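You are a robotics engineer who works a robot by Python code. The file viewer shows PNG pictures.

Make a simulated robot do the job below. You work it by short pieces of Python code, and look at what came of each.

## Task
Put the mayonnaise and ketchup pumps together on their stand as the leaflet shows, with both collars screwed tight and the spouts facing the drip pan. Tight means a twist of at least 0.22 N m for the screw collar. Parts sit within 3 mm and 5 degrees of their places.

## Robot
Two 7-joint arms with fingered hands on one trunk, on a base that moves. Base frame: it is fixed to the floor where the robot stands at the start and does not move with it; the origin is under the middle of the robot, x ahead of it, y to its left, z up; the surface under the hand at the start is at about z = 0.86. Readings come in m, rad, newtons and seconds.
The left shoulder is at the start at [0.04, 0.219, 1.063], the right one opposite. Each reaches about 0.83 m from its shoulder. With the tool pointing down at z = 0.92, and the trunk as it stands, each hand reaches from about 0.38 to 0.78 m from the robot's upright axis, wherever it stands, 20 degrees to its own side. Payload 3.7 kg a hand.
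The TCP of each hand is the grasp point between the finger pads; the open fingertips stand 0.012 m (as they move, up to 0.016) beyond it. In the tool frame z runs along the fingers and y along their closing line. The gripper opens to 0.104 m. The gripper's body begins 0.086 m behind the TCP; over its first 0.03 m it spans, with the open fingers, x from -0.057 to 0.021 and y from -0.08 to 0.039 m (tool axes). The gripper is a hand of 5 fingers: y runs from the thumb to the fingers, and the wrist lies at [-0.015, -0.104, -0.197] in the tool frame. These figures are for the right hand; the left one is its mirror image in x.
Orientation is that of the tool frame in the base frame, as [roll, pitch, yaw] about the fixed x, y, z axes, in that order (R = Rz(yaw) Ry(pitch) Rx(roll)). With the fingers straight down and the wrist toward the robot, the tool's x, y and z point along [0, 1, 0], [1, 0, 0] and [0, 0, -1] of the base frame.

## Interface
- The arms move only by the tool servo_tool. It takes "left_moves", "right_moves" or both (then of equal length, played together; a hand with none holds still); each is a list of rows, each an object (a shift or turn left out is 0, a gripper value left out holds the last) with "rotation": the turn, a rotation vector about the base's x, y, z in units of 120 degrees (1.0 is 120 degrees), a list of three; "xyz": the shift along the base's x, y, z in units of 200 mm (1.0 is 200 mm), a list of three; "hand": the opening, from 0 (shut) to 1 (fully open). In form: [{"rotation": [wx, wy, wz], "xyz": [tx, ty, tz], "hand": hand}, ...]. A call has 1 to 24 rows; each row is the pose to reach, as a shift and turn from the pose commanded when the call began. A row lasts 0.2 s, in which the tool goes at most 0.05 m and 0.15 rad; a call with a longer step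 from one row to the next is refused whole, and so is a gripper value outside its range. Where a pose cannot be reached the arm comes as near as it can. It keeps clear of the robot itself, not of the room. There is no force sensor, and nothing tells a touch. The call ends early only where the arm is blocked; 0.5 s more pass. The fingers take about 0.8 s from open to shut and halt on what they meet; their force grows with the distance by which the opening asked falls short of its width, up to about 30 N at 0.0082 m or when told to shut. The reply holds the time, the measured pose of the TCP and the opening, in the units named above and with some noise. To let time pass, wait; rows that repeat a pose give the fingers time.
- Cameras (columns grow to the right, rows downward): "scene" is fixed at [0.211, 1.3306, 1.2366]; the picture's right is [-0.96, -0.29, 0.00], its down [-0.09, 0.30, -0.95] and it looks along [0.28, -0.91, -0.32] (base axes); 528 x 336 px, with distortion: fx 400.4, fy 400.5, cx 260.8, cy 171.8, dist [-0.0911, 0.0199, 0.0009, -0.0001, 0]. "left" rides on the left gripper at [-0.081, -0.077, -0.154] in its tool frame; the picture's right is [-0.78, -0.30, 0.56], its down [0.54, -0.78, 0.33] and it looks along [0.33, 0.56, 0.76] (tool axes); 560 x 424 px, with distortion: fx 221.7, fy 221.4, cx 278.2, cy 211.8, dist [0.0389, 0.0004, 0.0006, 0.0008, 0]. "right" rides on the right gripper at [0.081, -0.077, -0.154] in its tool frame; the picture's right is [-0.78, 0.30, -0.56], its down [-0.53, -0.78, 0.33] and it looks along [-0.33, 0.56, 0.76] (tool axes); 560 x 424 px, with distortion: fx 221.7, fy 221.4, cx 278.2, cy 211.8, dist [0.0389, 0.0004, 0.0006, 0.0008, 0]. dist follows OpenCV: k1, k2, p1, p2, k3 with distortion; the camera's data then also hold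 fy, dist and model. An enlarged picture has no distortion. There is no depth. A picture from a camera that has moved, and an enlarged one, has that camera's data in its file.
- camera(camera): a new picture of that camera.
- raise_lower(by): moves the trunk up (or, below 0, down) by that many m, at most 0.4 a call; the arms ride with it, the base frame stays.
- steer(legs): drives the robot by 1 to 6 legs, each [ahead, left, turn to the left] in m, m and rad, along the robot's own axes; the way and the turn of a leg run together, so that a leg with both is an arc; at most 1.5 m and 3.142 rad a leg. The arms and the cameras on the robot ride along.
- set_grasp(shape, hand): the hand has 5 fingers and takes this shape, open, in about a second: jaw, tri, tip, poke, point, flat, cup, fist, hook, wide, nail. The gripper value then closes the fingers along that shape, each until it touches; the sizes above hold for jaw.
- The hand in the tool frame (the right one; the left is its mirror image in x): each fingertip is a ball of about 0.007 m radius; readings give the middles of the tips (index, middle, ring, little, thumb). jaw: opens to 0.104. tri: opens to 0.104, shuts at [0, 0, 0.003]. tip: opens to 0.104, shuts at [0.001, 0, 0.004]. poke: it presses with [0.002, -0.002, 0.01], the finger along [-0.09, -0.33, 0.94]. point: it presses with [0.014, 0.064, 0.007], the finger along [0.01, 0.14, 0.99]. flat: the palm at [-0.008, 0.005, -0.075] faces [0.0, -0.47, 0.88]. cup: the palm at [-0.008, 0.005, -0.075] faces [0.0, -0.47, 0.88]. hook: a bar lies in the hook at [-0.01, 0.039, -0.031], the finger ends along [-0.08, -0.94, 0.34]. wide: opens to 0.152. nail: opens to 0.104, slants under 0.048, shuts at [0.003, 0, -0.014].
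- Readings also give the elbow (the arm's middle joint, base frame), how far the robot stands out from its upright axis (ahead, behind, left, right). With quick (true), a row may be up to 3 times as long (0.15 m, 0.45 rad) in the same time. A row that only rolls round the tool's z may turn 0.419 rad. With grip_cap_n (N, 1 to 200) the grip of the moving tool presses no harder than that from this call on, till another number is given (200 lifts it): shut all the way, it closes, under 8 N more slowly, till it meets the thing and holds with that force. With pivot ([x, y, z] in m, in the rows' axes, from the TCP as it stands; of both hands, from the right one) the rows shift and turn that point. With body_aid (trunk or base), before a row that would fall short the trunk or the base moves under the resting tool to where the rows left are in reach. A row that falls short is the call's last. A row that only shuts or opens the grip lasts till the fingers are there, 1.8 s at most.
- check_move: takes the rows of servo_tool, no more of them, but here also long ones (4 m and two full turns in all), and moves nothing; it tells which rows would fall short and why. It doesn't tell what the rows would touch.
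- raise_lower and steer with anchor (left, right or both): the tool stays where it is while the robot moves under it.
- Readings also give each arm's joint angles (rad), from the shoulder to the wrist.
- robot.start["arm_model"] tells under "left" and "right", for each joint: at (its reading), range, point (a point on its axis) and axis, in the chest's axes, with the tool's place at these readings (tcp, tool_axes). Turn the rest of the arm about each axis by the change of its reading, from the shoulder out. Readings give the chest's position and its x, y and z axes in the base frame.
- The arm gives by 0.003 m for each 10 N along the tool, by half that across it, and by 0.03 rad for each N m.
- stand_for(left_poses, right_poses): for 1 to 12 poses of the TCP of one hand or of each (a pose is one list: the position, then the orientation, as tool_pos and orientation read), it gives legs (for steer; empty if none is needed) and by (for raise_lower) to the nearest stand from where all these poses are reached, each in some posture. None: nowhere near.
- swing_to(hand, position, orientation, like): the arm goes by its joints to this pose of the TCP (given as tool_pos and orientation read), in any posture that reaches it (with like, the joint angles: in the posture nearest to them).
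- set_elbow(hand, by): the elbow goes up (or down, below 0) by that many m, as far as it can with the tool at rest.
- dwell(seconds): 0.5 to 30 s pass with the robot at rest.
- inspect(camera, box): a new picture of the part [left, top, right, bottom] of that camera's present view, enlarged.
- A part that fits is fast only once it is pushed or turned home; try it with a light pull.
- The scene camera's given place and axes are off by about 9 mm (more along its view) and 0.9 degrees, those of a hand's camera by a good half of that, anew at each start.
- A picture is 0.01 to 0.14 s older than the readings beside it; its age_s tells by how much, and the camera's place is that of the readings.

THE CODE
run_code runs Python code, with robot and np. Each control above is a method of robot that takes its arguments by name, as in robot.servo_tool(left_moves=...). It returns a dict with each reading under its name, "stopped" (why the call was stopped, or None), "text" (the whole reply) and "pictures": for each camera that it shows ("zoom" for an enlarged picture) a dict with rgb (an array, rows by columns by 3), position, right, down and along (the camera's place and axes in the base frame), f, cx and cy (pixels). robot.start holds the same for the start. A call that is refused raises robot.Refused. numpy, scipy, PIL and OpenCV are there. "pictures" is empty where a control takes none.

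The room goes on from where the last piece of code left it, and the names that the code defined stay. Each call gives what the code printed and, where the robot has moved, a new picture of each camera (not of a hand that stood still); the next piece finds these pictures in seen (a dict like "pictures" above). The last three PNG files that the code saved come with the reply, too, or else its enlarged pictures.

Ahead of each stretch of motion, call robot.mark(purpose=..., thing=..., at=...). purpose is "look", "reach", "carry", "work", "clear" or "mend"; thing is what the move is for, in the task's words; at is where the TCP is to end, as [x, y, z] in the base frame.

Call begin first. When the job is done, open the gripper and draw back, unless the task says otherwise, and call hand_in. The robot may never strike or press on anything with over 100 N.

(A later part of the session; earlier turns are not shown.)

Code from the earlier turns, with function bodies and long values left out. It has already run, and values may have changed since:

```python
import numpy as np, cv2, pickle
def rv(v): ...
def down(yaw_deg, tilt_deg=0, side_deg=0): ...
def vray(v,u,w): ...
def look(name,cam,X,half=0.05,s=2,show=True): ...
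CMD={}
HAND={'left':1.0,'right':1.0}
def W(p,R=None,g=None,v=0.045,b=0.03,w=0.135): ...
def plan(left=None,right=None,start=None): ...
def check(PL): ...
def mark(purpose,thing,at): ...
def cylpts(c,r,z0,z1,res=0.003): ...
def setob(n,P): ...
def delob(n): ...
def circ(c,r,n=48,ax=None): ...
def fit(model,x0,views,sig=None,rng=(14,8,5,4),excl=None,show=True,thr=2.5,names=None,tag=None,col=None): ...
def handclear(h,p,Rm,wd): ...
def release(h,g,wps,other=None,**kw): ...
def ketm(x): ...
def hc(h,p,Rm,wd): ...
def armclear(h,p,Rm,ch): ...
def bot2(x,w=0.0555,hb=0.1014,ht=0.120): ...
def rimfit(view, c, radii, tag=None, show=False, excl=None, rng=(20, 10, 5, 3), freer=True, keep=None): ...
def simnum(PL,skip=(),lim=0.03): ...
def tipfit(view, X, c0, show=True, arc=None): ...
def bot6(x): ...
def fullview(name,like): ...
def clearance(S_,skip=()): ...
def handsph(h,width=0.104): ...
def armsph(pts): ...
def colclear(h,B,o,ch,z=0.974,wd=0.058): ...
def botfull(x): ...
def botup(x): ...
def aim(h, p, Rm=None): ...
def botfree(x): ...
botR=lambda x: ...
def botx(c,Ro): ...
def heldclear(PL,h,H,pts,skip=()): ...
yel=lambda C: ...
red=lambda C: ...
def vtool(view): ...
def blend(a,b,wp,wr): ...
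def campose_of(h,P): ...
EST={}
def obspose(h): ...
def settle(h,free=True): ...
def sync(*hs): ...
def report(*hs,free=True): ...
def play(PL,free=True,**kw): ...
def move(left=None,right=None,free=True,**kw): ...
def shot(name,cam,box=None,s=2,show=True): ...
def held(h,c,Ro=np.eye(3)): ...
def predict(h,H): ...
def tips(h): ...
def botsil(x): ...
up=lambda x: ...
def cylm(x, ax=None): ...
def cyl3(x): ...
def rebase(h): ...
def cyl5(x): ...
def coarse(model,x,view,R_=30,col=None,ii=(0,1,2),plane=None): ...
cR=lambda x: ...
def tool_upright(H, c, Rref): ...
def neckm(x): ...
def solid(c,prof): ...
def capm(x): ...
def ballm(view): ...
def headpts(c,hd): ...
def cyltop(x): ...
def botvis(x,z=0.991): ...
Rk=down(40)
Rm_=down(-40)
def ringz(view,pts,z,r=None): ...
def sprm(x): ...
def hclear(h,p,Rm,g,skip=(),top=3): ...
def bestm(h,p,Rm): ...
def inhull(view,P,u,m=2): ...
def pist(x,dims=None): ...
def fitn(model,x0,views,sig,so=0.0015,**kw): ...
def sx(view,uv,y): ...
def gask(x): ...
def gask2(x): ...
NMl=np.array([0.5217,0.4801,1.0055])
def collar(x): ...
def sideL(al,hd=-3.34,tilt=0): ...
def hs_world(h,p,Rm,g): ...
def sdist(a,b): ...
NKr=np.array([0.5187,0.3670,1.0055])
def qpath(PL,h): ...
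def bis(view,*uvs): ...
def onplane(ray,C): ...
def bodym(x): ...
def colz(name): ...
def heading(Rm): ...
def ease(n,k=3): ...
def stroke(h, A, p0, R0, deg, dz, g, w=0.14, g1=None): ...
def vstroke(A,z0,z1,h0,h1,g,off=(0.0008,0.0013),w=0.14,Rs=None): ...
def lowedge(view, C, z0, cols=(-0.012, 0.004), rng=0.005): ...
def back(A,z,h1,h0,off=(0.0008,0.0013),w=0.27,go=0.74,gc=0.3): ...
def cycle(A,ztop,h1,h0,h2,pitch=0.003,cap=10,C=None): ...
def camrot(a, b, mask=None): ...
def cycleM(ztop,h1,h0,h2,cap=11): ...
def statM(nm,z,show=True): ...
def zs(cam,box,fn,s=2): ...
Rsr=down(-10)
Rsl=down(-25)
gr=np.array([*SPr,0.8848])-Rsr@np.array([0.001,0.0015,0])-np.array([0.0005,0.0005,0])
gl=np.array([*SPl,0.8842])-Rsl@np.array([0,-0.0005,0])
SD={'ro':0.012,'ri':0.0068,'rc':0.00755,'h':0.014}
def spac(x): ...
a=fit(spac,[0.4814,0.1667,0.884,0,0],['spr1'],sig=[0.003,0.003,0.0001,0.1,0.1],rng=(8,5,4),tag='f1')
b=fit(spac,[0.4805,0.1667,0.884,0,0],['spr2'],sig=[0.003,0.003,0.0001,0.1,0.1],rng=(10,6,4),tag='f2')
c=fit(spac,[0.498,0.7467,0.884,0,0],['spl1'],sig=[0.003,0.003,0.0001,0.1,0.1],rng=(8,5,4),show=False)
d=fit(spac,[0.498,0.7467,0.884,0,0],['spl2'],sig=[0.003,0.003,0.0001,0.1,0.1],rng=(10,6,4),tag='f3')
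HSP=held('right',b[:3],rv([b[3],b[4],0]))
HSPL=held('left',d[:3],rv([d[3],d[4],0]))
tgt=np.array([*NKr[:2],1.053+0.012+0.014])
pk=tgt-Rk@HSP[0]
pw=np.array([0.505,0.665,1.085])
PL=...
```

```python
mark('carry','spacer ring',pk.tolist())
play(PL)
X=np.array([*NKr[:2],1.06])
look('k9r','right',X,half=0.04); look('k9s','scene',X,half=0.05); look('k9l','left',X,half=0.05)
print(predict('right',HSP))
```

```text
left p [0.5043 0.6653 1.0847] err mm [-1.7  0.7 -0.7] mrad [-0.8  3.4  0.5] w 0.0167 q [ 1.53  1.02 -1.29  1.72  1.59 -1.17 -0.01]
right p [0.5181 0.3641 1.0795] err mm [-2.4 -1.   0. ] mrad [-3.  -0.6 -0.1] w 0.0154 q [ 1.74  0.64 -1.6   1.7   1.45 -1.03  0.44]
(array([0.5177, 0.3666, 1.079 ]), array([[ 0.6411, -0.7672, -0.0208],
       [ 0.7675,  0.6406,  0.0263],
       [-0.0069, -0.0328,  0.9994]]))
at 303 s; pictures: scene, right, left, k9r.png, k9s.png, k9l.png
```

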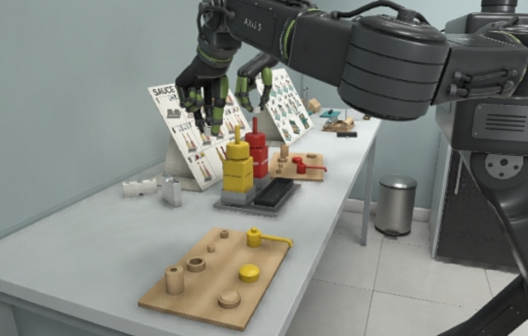

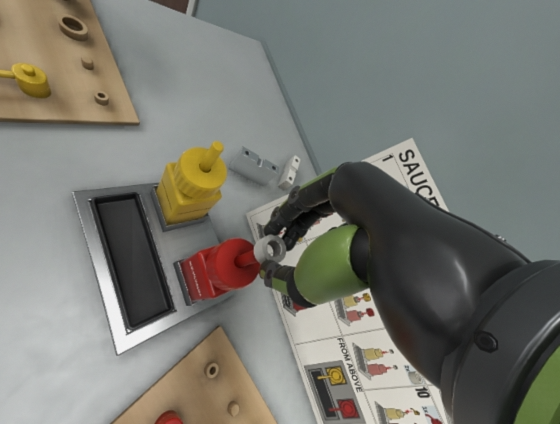

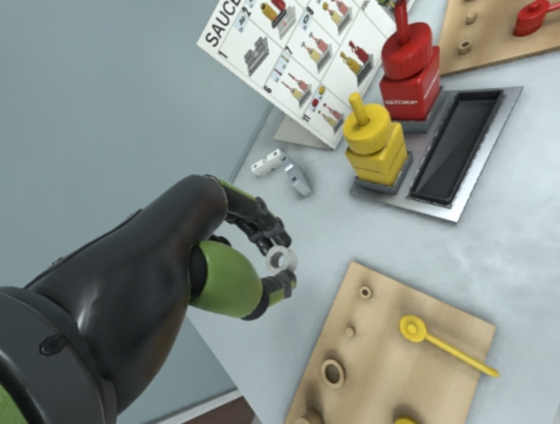

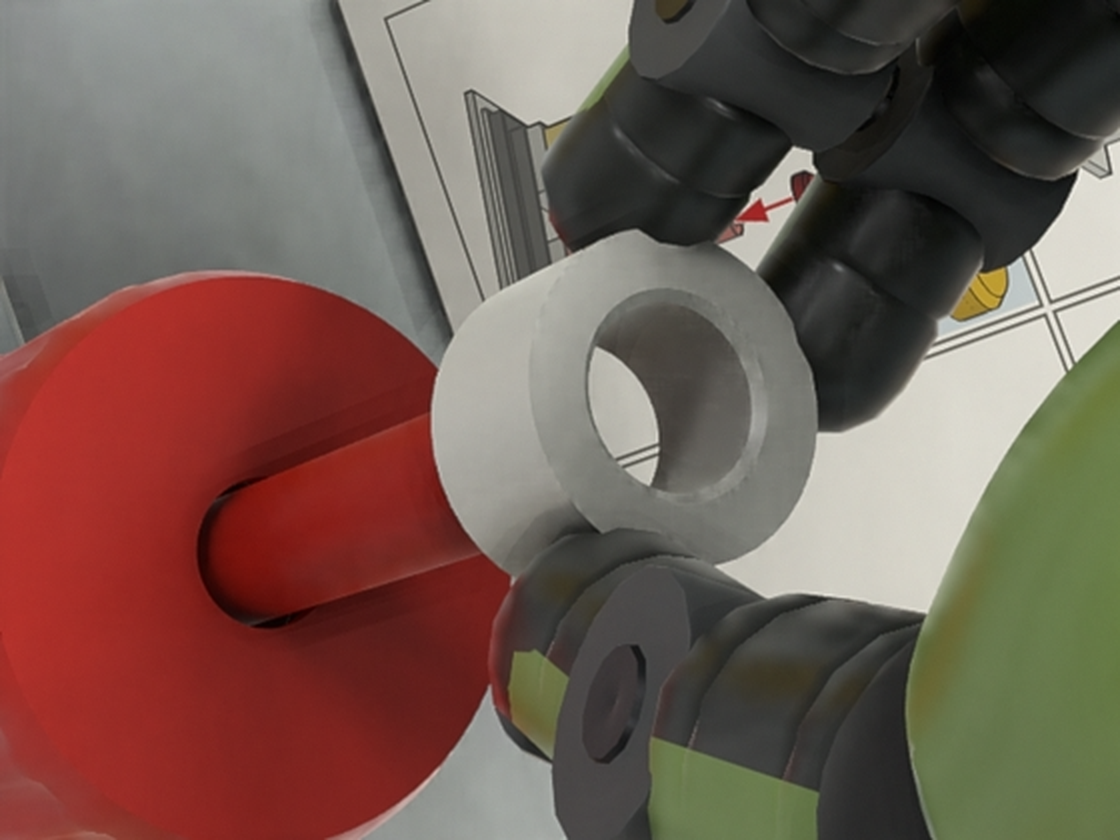

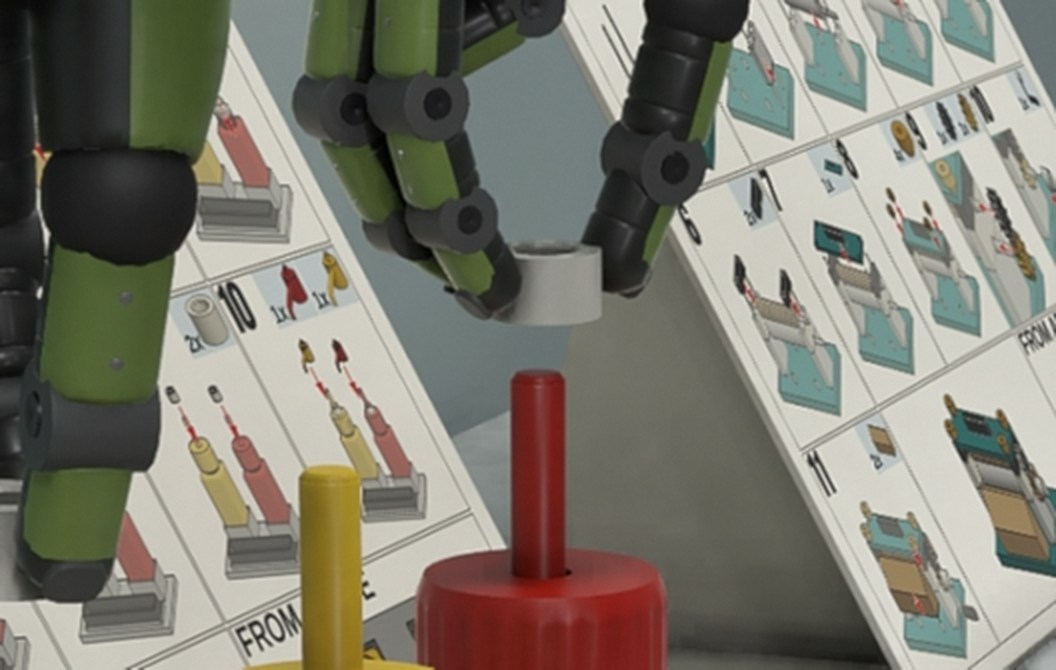

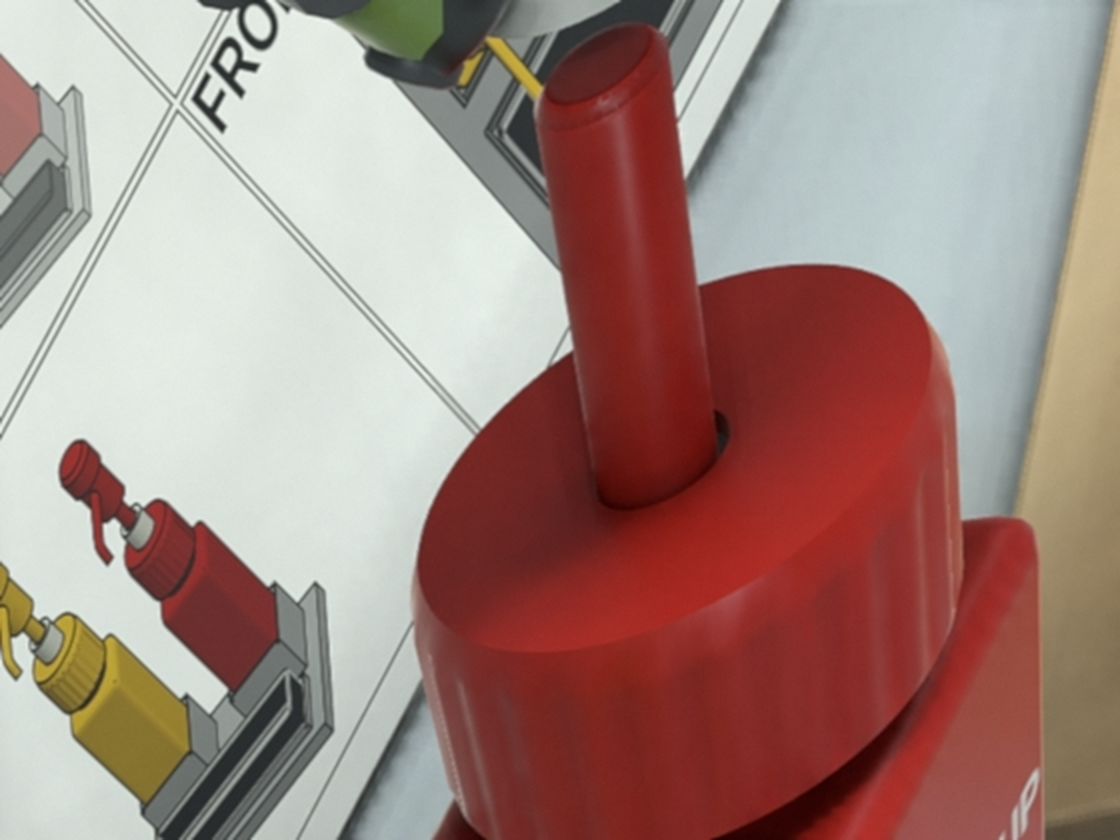

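```python
c0,R0_=predict('right',HSP)
a=fit(spac,[*c0,-0.03,0],['k9r'],sig=[0.003,0.003,0.0003,0.1,0.1],rng=(10,6,4),tag='f1')
def rodm(x,z0=1.0105):
    top=np.array(x[:3]); ax=rv([x[3],x[4],0])
    f=lambda r,z:(circ([0,0,z],r)@ax.T)+top
    return [('hull',np.vstack([f(0.0048,0),f(0.0056,-0.001),f(0.0056,z0-x[2])]))]
def axplane(view,e1,e2):
    # plane through the camera and the axis of a cylinder from its two silhouette lines
    o=np.array(vray(view,*e1[0])[0]); d=lambda uv:np.array(vray(view,*uv)[1])
    n1=np.cross(d(e1[0]),d(e1[1])); n1/=np.linalg.norm(n1)
    n2=np.cross(d(e2[0]),d(e2[1])); n2/=np.linalg.norm(n2)
    if n1@n2<0: n2=-n2
    n=n1+n2; return o,n/np.linalg.norm(n)
print(vray('k9r',230,492))
o,n=axplane('k9r',[(232,491),(430,412)],[(275,617),(480,555)])
bot=a[:3]+rv([a[3],a[4],0])@[0,0,-0.014]
print('n',n,'bottom',bot,'off at rod top',(np.array([bot[0],bot[1],1.053])-o)@n)
def sceneoff(view,uv,C):
    o,d=vray(view,*uv); t=((np.array(C)-o)[:2]@d[:2])/(d[:2]@d[:2]); return o+t*d
p1=sceneoff('k9s',(537.5,375),bot); p2=sceneoff('k9s',(601,315),bot); print(p1,p2,np.linalg.norm((p1-p2)[:2]))
b_=fit(spac,[*a[:3],a[3],a[4]],['k9s'],sig=[0.003,0.0003,0.003,0.02,0.02],rng=(10,6,4),tag='f2')
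r_=fit(rodm,[*NKr[:2],1.053,0,0],['k9s'],sig=[0.003,0.0003,0.003,0.002,0.05],rng=(14,8,4),tag='f3')
```

```text
f1 [ 0.5171  0.3669  1.08   -0.0184  0.0048] sd [0.0001 0.     0.0001 0.0034 0.0033] n [332] inl 0.85
(array([0.4092, 0.3767, 1.2319]), array([ 0.4371, -0.0179, -0.8993]))
n [-0.105  -0.9945 -0.0047] bottom [0.517  0.3666 1.066 ] off at rod top -0.00039544778373229065
[0.5168 0.3665 1.0527] [0.5038 0.3625 1.0655] 0.013579630646199846
f2 [0.5149 0.3669 1.0794 0.0133 0.0174] sd [0.0002 0.0003 0.0001 0.0091 0.0104] n [95] inl 0.63
f3 [ 0.5166  0.367   1.0531  0.     -0.0044] sd [0.0002 0.0003 0.0002 0.002  0.0058] n [71] inl 0.90
at 303 s; pictures: f1.png, f2.png, f3.png
```

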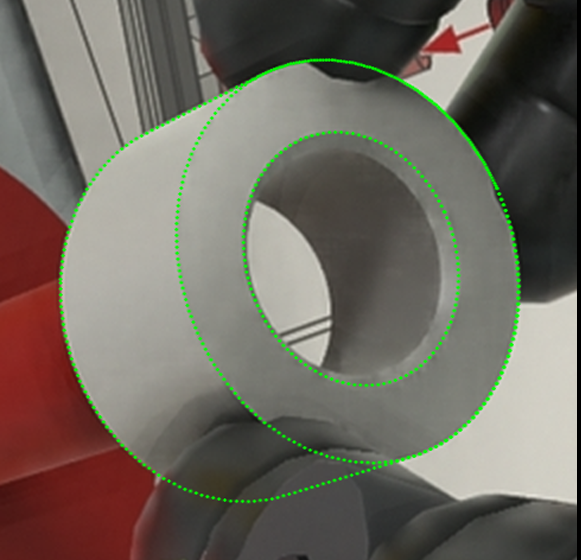

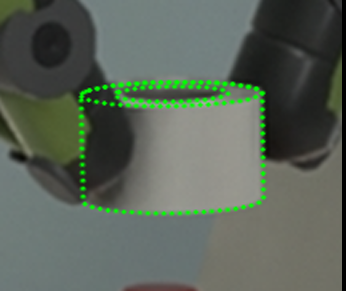

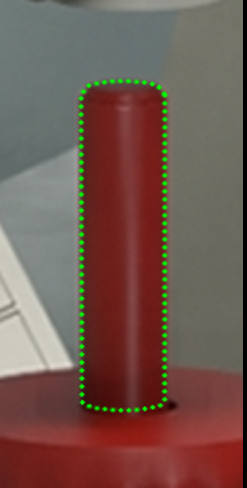

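```python
HSP=held('right',a[:3],rv([a[3],a[4],0]))
want=EST['right'][0][:2]+np.array([0.0018,-0.0006]) if isinstance(EST['right'],(tuple,list)) else None
print(EST['right'],want)
p1=np.array([want[0]+0.0012,want[1]+0.0004,1.0685])
mark('carry','spacer ring',[*want,1.025])
move(right=[W(p1,Rk,v=0.008)])
look('k9s2','scene',X,half=0.03); look('k9r2','right',X,half=0.04)
print(want,EST['right'][0])
```

```text
(array([0.5181, 0.3641, 1.0795]), array([[-0.6427,  0.7661,  0.0004],
       [ 0.7661,  0.6427, -0.0023],
       [-0.0021, -0.0011, -1.    ]])) [0.5199 0.3635]
right p [0.5214 0.3638 1.069 ] err mm [ 0.8 -0.2  1.2] mrad [-3.5 -0.2 -1. ] w 0.0154 q [ 1.72  0.63 -1.6   1.69  1.44 -1.02  0.43]
[0.5199 0.3635] [0.5214 0.3638 1.069 ]
at 304 s; pictures: scene, right, k9s2.png, k9r2.png
```

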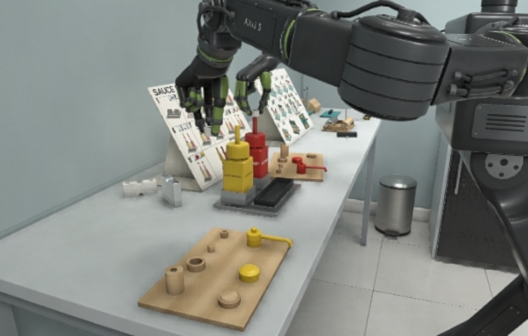

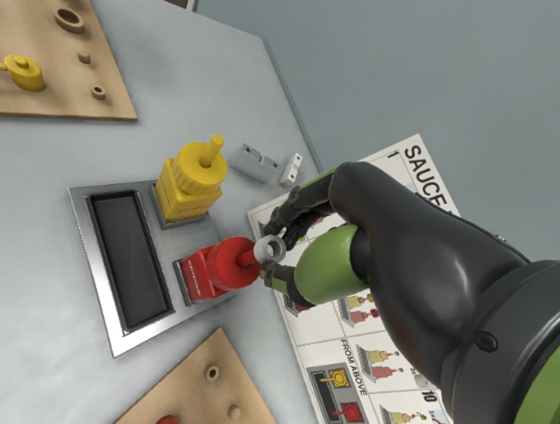

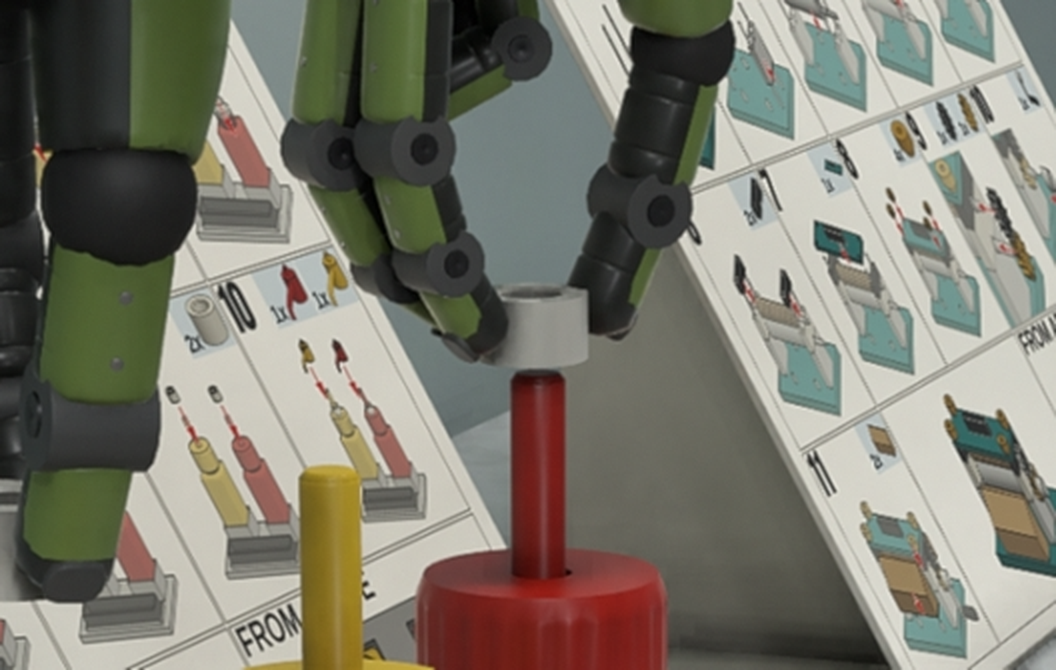

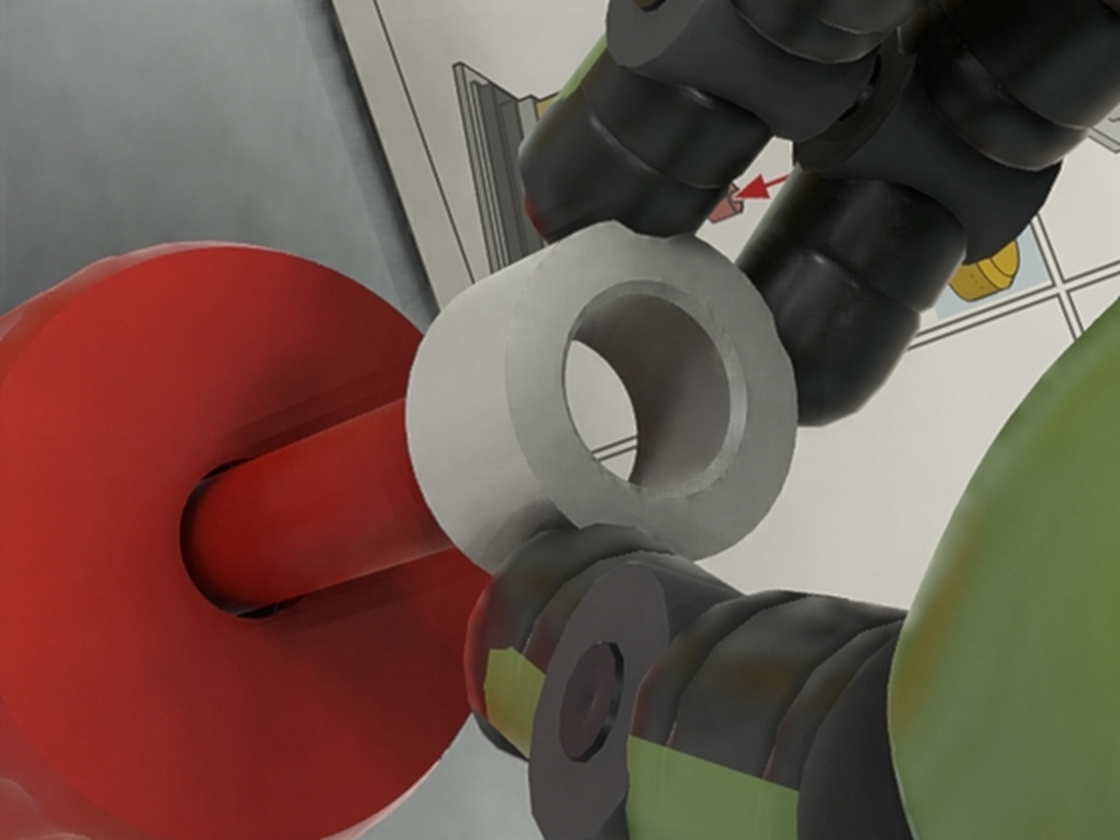

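```python
xy=np.array([0.5196,0.3636])
move(right=[W([*xy,1.0675],Rk,v=0.004,b=0.0005),W([*xy,1.060],Rk,v=0.004,b=0.001),W([*xy,1.032],Rk,v=0.012,b=0.002),W([*xy,1.0245],Rk,v=0.006)],free=False)
look('k9s3','scene',X-[0,0,0.035],half=0.04); look('k9r3','right',X-[0,0,0.035],half=0.04)
```

```text
right p [0.519  0.3614 1.025 ] err mm [-0.6 -2.2  0.5] mrad [-3.8 -1.9 -0.7] w 0.0154 q [ 1.67  0.64 -1.66  1.71  1.36 -0.94  0.47]
at 306 s; pictures: scene, right, k9s3.png, k9r3.png
```

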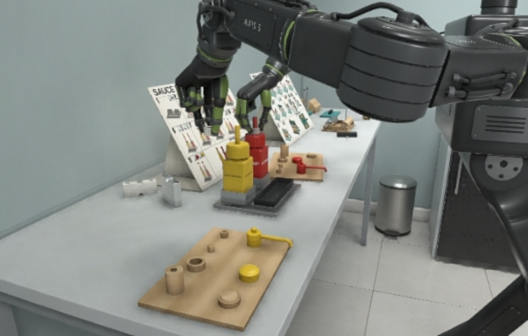

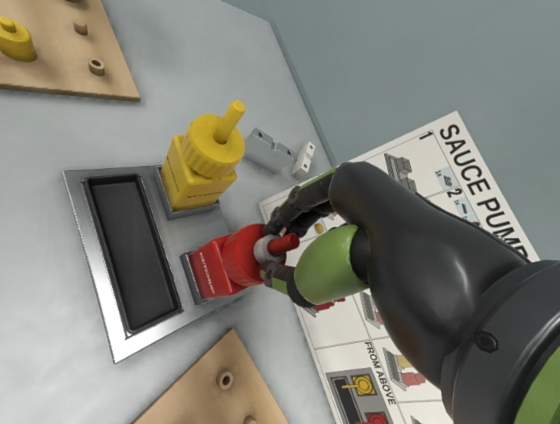

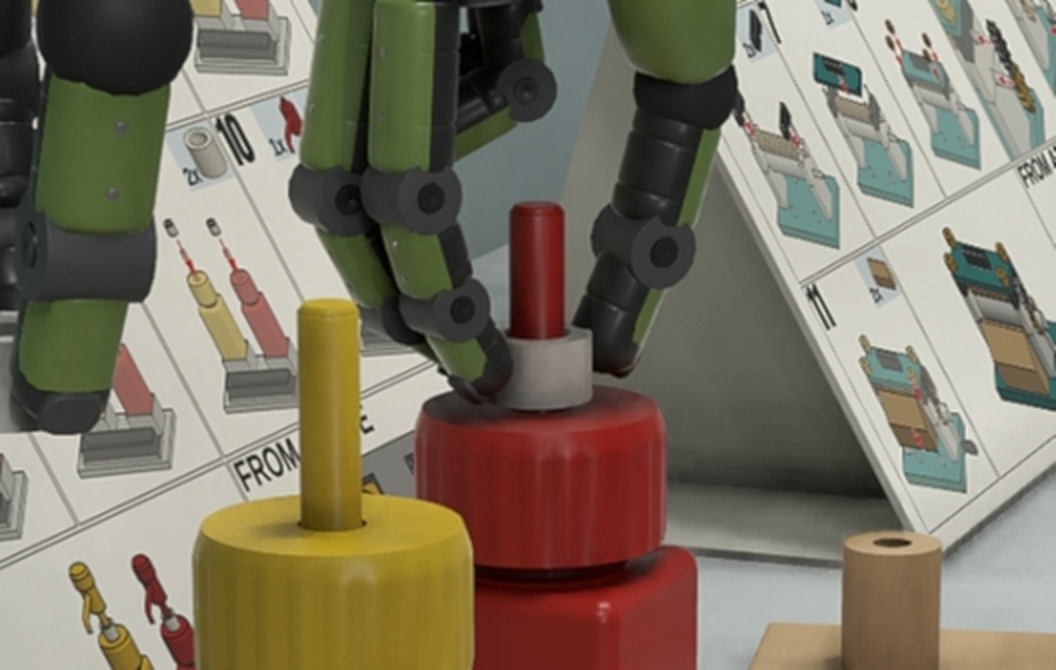

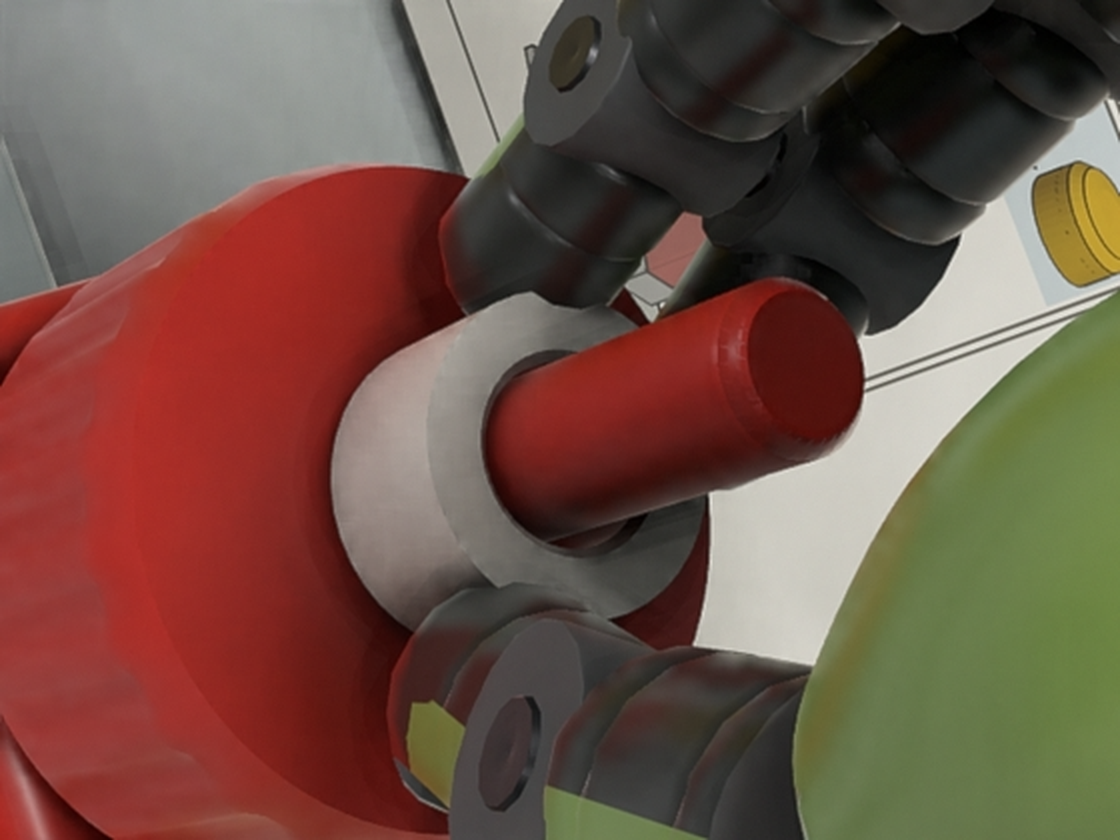

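```python
c0,R0_=predict('right',HSP); print(c0)
print('rodtop',ringz('k9r3',[(790,288),(858,365),(820,432),(748,350)],1.053))
print('collar top',ringz('k9r3',[(380,167),(250,205),(160,340),(135,480),(165,640),(250,760),(709,540)],1.0098))
print('sp',ringz('k9r3',[(428,420),(480,320),(460,530),(600,618),(700,520),(560,296)],c0[2]))
cs=fit(collar,[*NKr[:2],1.0098,0,0],['k9s3'],sig=[0.003,0.0003,0.003,0.01,0.03],rng=(14,8,4),tag='f2')
b_=fit(spac,[0.5165,0.367,1.025,0,0],['k9s3'],sig=[0.003,0.0003,0.003,0.02,0.02],rng=(10,6,4),tag='f3')
```

```text
[0.518  0.3642 1.0254]
ring [0.5178 0.3646] r 0.0046 res mm [ 0.12 -0.12  0.11 -0.11]
rodtop (array([0.5178, 0.3646, 1.053 ]), np.float64(0.004568175905673007))
ring [0.5165 0.3651] r 0.0255 res mm [ 0.03  0.51 -0.43 -0.4   0.17  0.28 -0.16]
collar top (array([0.5165, 0.3651, 1.0098]), np.float64(0.025512217545991023))
ring [0.5181 0.3641] r 0.0117 res mm [ 0.34 -0.01 -0.31  0.05  0.06 -0.13]
sp (array([0.5181, 0.3641, 1.0254]), np.float64(0.011729617726966464))
f2 [ 0.5161  0.367   1.0095 -0.0005 -0.0031] sd [0.0001 0.0003 0.0001 0.0034 0.0042] n [154] inl 0.75
f3 [ 0.517   0.367   1.0257  0.0061 -0.0019] sd [0.0002 0.0003 0.0001 0.0124 0.0111] n [78] inl 0.71
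at 306 s; pictures: f2.png, f3.png
```

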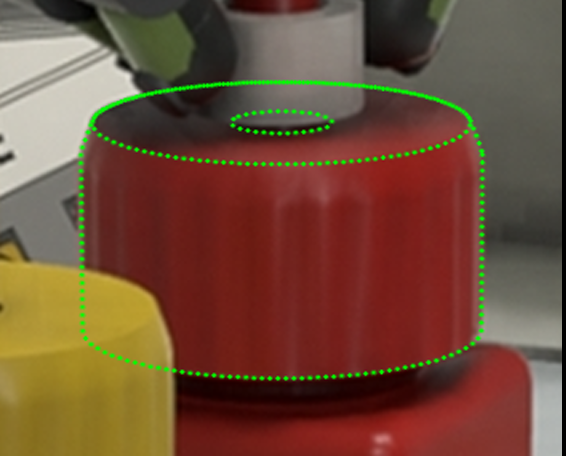

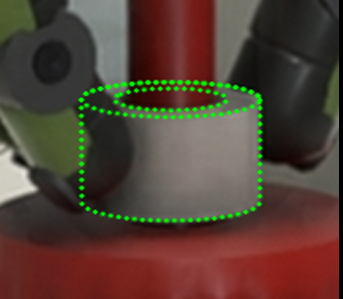

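```python
setob('ksp',cylpts(NKr,0.012,1.01,1.024))
for hd in (60,70,80,90,100,110):
    print(hd,bestm('right',np.array([0.421,0.2267,0.888]),down(hd)),bestm('right',np.array([*NKr[:2],1.06]),down(hd-11)),'|',bestm('left',np.array([0.4167,0.682,0.888]),down(-hd)),bestm('left',np.array([*NMl[:2],1.06]),down(-hd)))
ps=np.array([0.5186,0.3650,1.0229])
Rhr=down(92)
tm=np.array([0.5218,0.480,1.053+0.012+0.014]); pm=tm-Rm_@HSPL[0]
st={'right':(ps,Rk,0.42),'left':(CMD['left'][0],CMD['left'][1],HAND['left'])}
print(pm,type(CMD['left']),len(CMD['left']))
```

```text
60 0.61 0.88 | 0.67 0.98
70 0.69 0.95 | 0.75 0.95
80 0.76 0.97 | 0.83 0.87
90 0.84 0.89 | 0.86 0.76
100 0.85 0.79 | 0.8 0.68
110 0.78 0.67 | 0.73 0.57
[0.5205 0.4794 1.0791] <class 'tuple'> 2
at 306 s; pictures: none, as the robot has not moved
```

```python
mark('carry','spacer ring',ps.tolist())
play({'right':[(ps+[0,0,0.0006],Rk,0.08),(ps,Rk,0.08)]},free=False)
mark('clear','spacer ring',(ps+[0,0,0.06]).tolist())
play({'right':[(ps,Rk,0.42)]},free=False)
RH=np.array([0.4215,0.2260]); 
PL=plan(right=[W(ps+[0,0,0.06],Rk,0.42,v=0.025,b=0.012),W([0.47,0.29,1.075],down(62),0.45,b=0.04),W([*RH,0.99],Rhr,0.48,b=0.03),W([*RH,0.935],Rhr,0.48,v=0.03)],
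        left=[W(CMD['left'][0],Rm_),W(pm+[0,0.04,0.012],Rm_,v=0.03,b=0.02),W(pm,Rm_,v=0.02)])
n=len(PL['right']); 
Lr=plan(left=[W(pm+[0,0.04,0.012],Rm_,v=0.03,b=0.02),W(pm,Rm_,v=0.02)])['left']
PL['left']=[(CMD['left'][0],CMD['left'][1],HAND['left'])]*(n-len(Lr))+Lr
print(n,len(Lr)); print(check(PL)); simnum(PL)
look('k9r4','right',X-[0,0,0.035],half=0.04)
```

```text
right p [0.5181 0.3636 1.0237] err mm [-0.5 -1.4  0.8] mrad [-3.3 -1.1 -0.7] w 0.0154 q [ 1.66  0.64 -1.66  1.71  1.35 -0.94  0.48]
right p [0.518  0.3634 1.0235] err mm [-0.6 -1.6  0.6] mrad [-3.5 -1.  -0.8] w 0.0446 q [ 1.66  0.64 -1.66  1.71  1.35 -0.94  0.48]
13 8
13 rows: every row is in reach
None
left err 0.0000 [ 1.59  0.57 -1.38  1.65  1.36 -1.17  0.41] [0.296 0.801 1.219] {('hand', 'mrod'): (0.013, 12)}
right err 0.0000 [ 1.36  1.01 -1.53  1.7   2.   -1.08 -1.08] [ 0.206 -0.051  1.171] {('hand', 'rhead'): (0.027, 12), ('hand', 'kcyl'): (0.02, 0), ('hand', 'krod'): (0.012, 3), ('hand', 'kgas'): (0.022, 0), ('hand', 'kcol'): (0.01, 0), ('hand', 'ksp'): (0.009, 0)}
at 308 s; pictures: scene, right, k9r4.png
```

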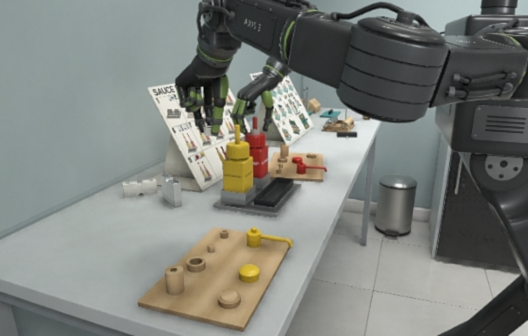

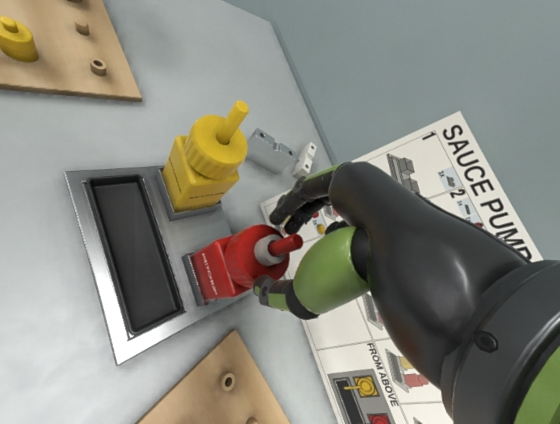

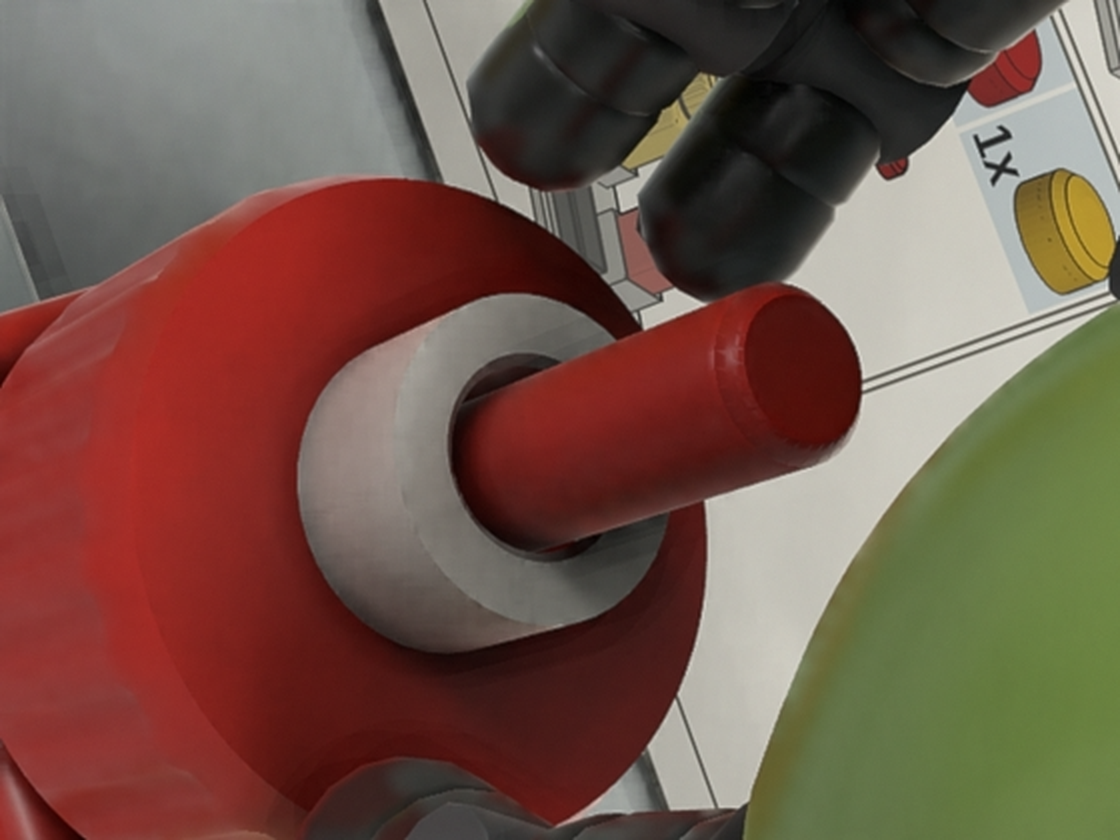

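```python
a=fit(spac,[0.517,0.366,1.0238,0,0],['k9r4'],sig=[0.003,0.003,0.0001,0.02,0.02],rng=(14,8,4),show=False)
print('rodtop',ringz('k9r4',[(790,293),(857,372),(815,445),(745,360)],1.053))
print('collar top',ringz('k9r4',[(380,178),(255,212),(160,350),(135,490),(170,660),(260,775),(706,540),(672,700),(560,240)],1.0098))
mark('carry','spacer ring',pm.tolist())
play(PL)
X=np.array([*NMl[:2],1.06])
look('m9l','left',X,half=0.04); look('m9s','scene',X,half=0.05); look('hr1','right',np.array([0.39,0.222,0.89]),half=0.075)
print(predict('left',HSPL))
```

```text
fit [0.5173 0.3657 1.024  0.002  0.0008] sd [0.0001 0.     0.0001 0.003  0.0031] n [293] inl 0.89
ring [0.5183 0.3651] r 0.0047 res mm [ 0.17 -0.17  0.16 -0.17]
rodtop (array([0.5183, 0.3651, 1.053 ]), np.float64(0.004747976420739512))
ring [0.5174 0.3652] r 0.0255 res mm [-0.    0.5  -0.37 -0.3   0.24  0.08 -0.03 -0.01 -0.11]
collar top (array([0.5174, 0.3652, 1.0098]), np.float64(0.025475808152732222))
left p [0.5206 0.4797 1.0788] err mm [ 0.3  0.8 -0.9] mrad [-0.4  3.3  1.1] w 0.0163 q [ 1.6   0.57 -1.4   1.65  1.37 -1.16  0.41]
right p [0.421  0.2262 0.9349] err mm [-1.1  0.4 -0.3] mrad [-0.2 -0.2  1.3] w 0.0486 q [ 1.35  1.02 -1.52  1.71  2.   -1.09 -1.07]
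(array([0.5219, 0.4803, 1.0786]), array([[ 0.9647,  0.2634, -0.0065],
       [-0.2635,  0.9646, -0.0087],
       [ 0.004 ,  0.0101,  0.9999]]))
at 312 s; pictures: scene, right, left, m9l.png, m9s.png, hr1.png
```

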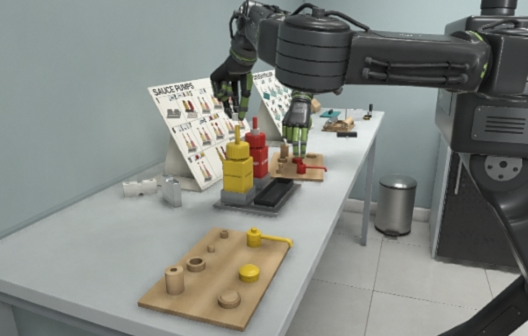

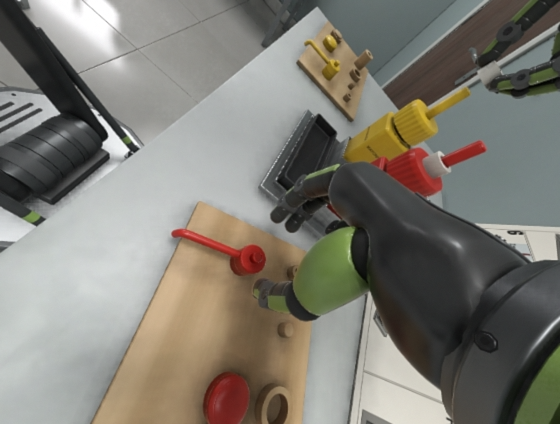

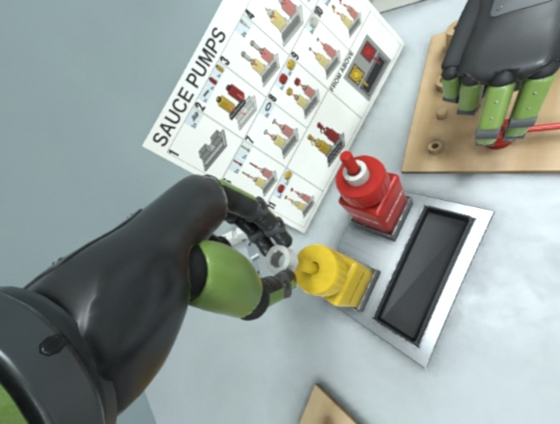

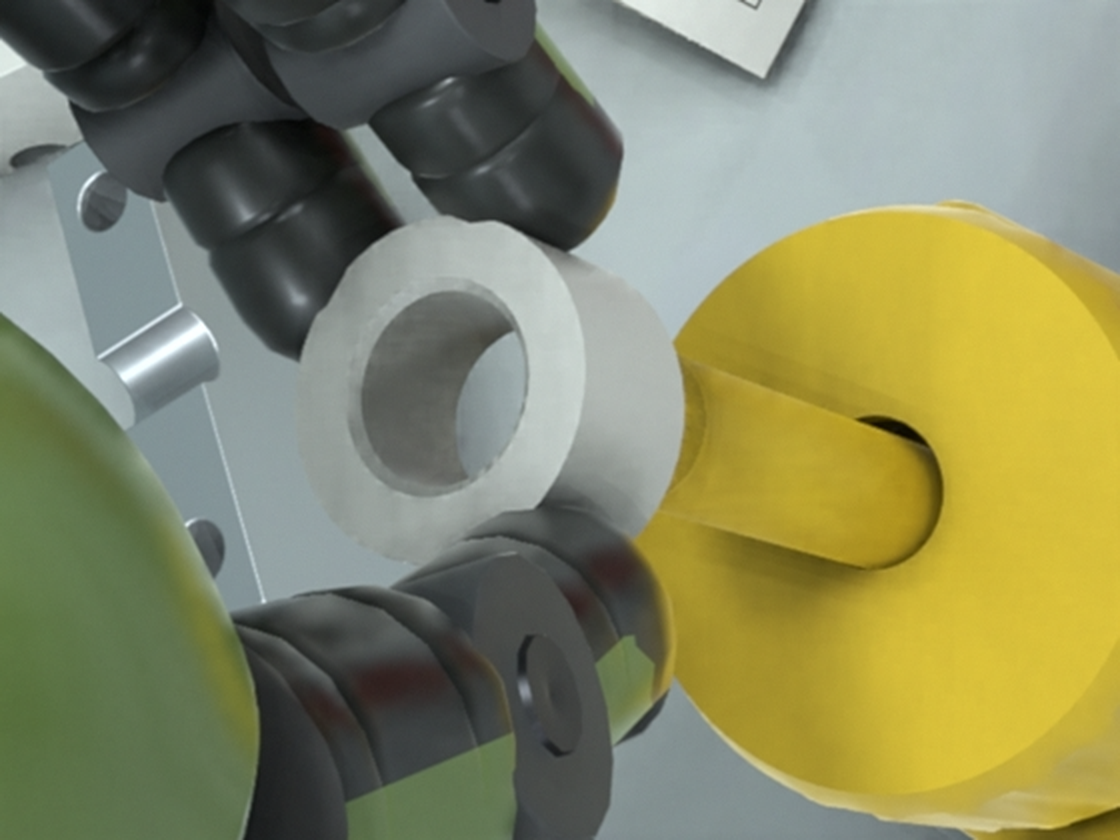

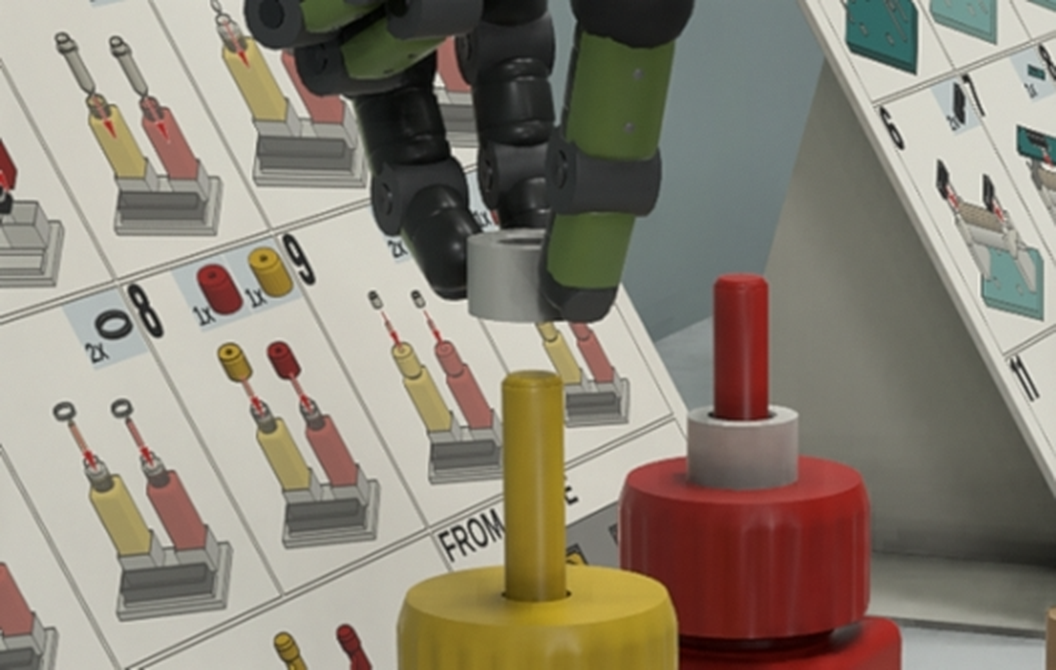

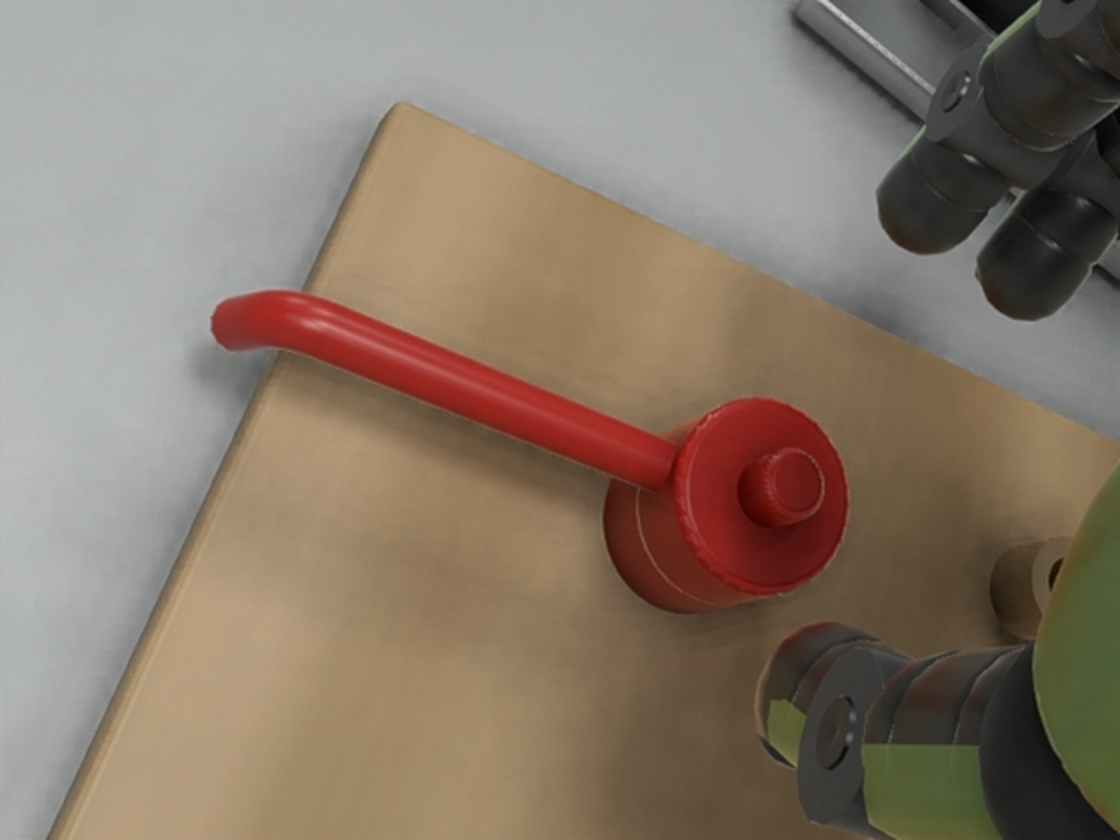

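```python
c0,R0_=predict('left',HSPL)
a=fit(spac,[*c0,0,0],['m9l'],sig=[0.003,0.003,0.0003,0.1,0.1],rng=(10,6,4),show=False)
bot=a[:3]+rv([a[3],a[4],0])@[0,0,-0.014]
o,n=axplane('m9l',[(690,360),(900,437)],[(665,512),(860,567)])
print('n',n,'bottom',bot,'off at rod top',(np.array([bot[0],bot[1],1.053])-o)@n)
print('collar',ringz('m9l',[(900,205),(760,250),(680,335),(680,680),(800,775),(900,795),(1050,735),(1040,260)],1.0098))
b_=fit(spac,[0.520,0.480,1.079,0,0],['m9s'],sig=[0.003,0.0003,0.003,0.01,0.01],rng=(12,6,4),tag='f2')
r_=fit(rodm,[0.520,0.480,1.053,0,0],['m9s'],sig=[0.003,0.0003,0.003,0.002,0.05],rng=(14,8,4),show=False)
cs=fit(collar,[0.520,0.480,1.0098,0,0],['m9s'],sig=[0.003,0.0003,0.003,0.01,0.03],rng=(14,8,4),show=False)
look('hys','scene',np.array([0.385,0.683,0.888]),half=0.04)
look('m9r','right',X,half=0.05)
```

```text
fit [ 0.5208  0.4804  1.0796  0.0106 -0.0074] sd [0.0001 0.     0.0002 0.0043 0.003 ] n [289] inl 0.73
n [-0.1406  0.9901  0.0014] bottom [0.5209 0.4805 1.0656] off at rod top 0.0018874537865229619
ring [0.5211 0.4778] r 0.0256 res mm [ 0.31  0.08 -0.14  0.06 -0.2   0.08  0.14 -0.33]
collar (array([0.5211, 0.4778, 1.0098]), np.float64(0.02560563097413306))
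f2 [0.522  0.48   1.0797 0.0038 0.0007] sd [0.0002 0.0003 0.0001 0.0062 0.0076] n [83] inl 0.73
fit [ 0.522   0.4801  1.0533  0.0001 -0.0065] sd [0.0002 0.0003 0.0002 0.002  0.0068] n [79] inl 0.63
fit [ 0.5219  0.48    1.0101 -0.0006  0.0004] sd [0.0002 0.0003 0.0001 0.0024 0.0029] n [139] inl 0.89
at 312 s; pictures: f2.png, hys.png, m9r.png
```

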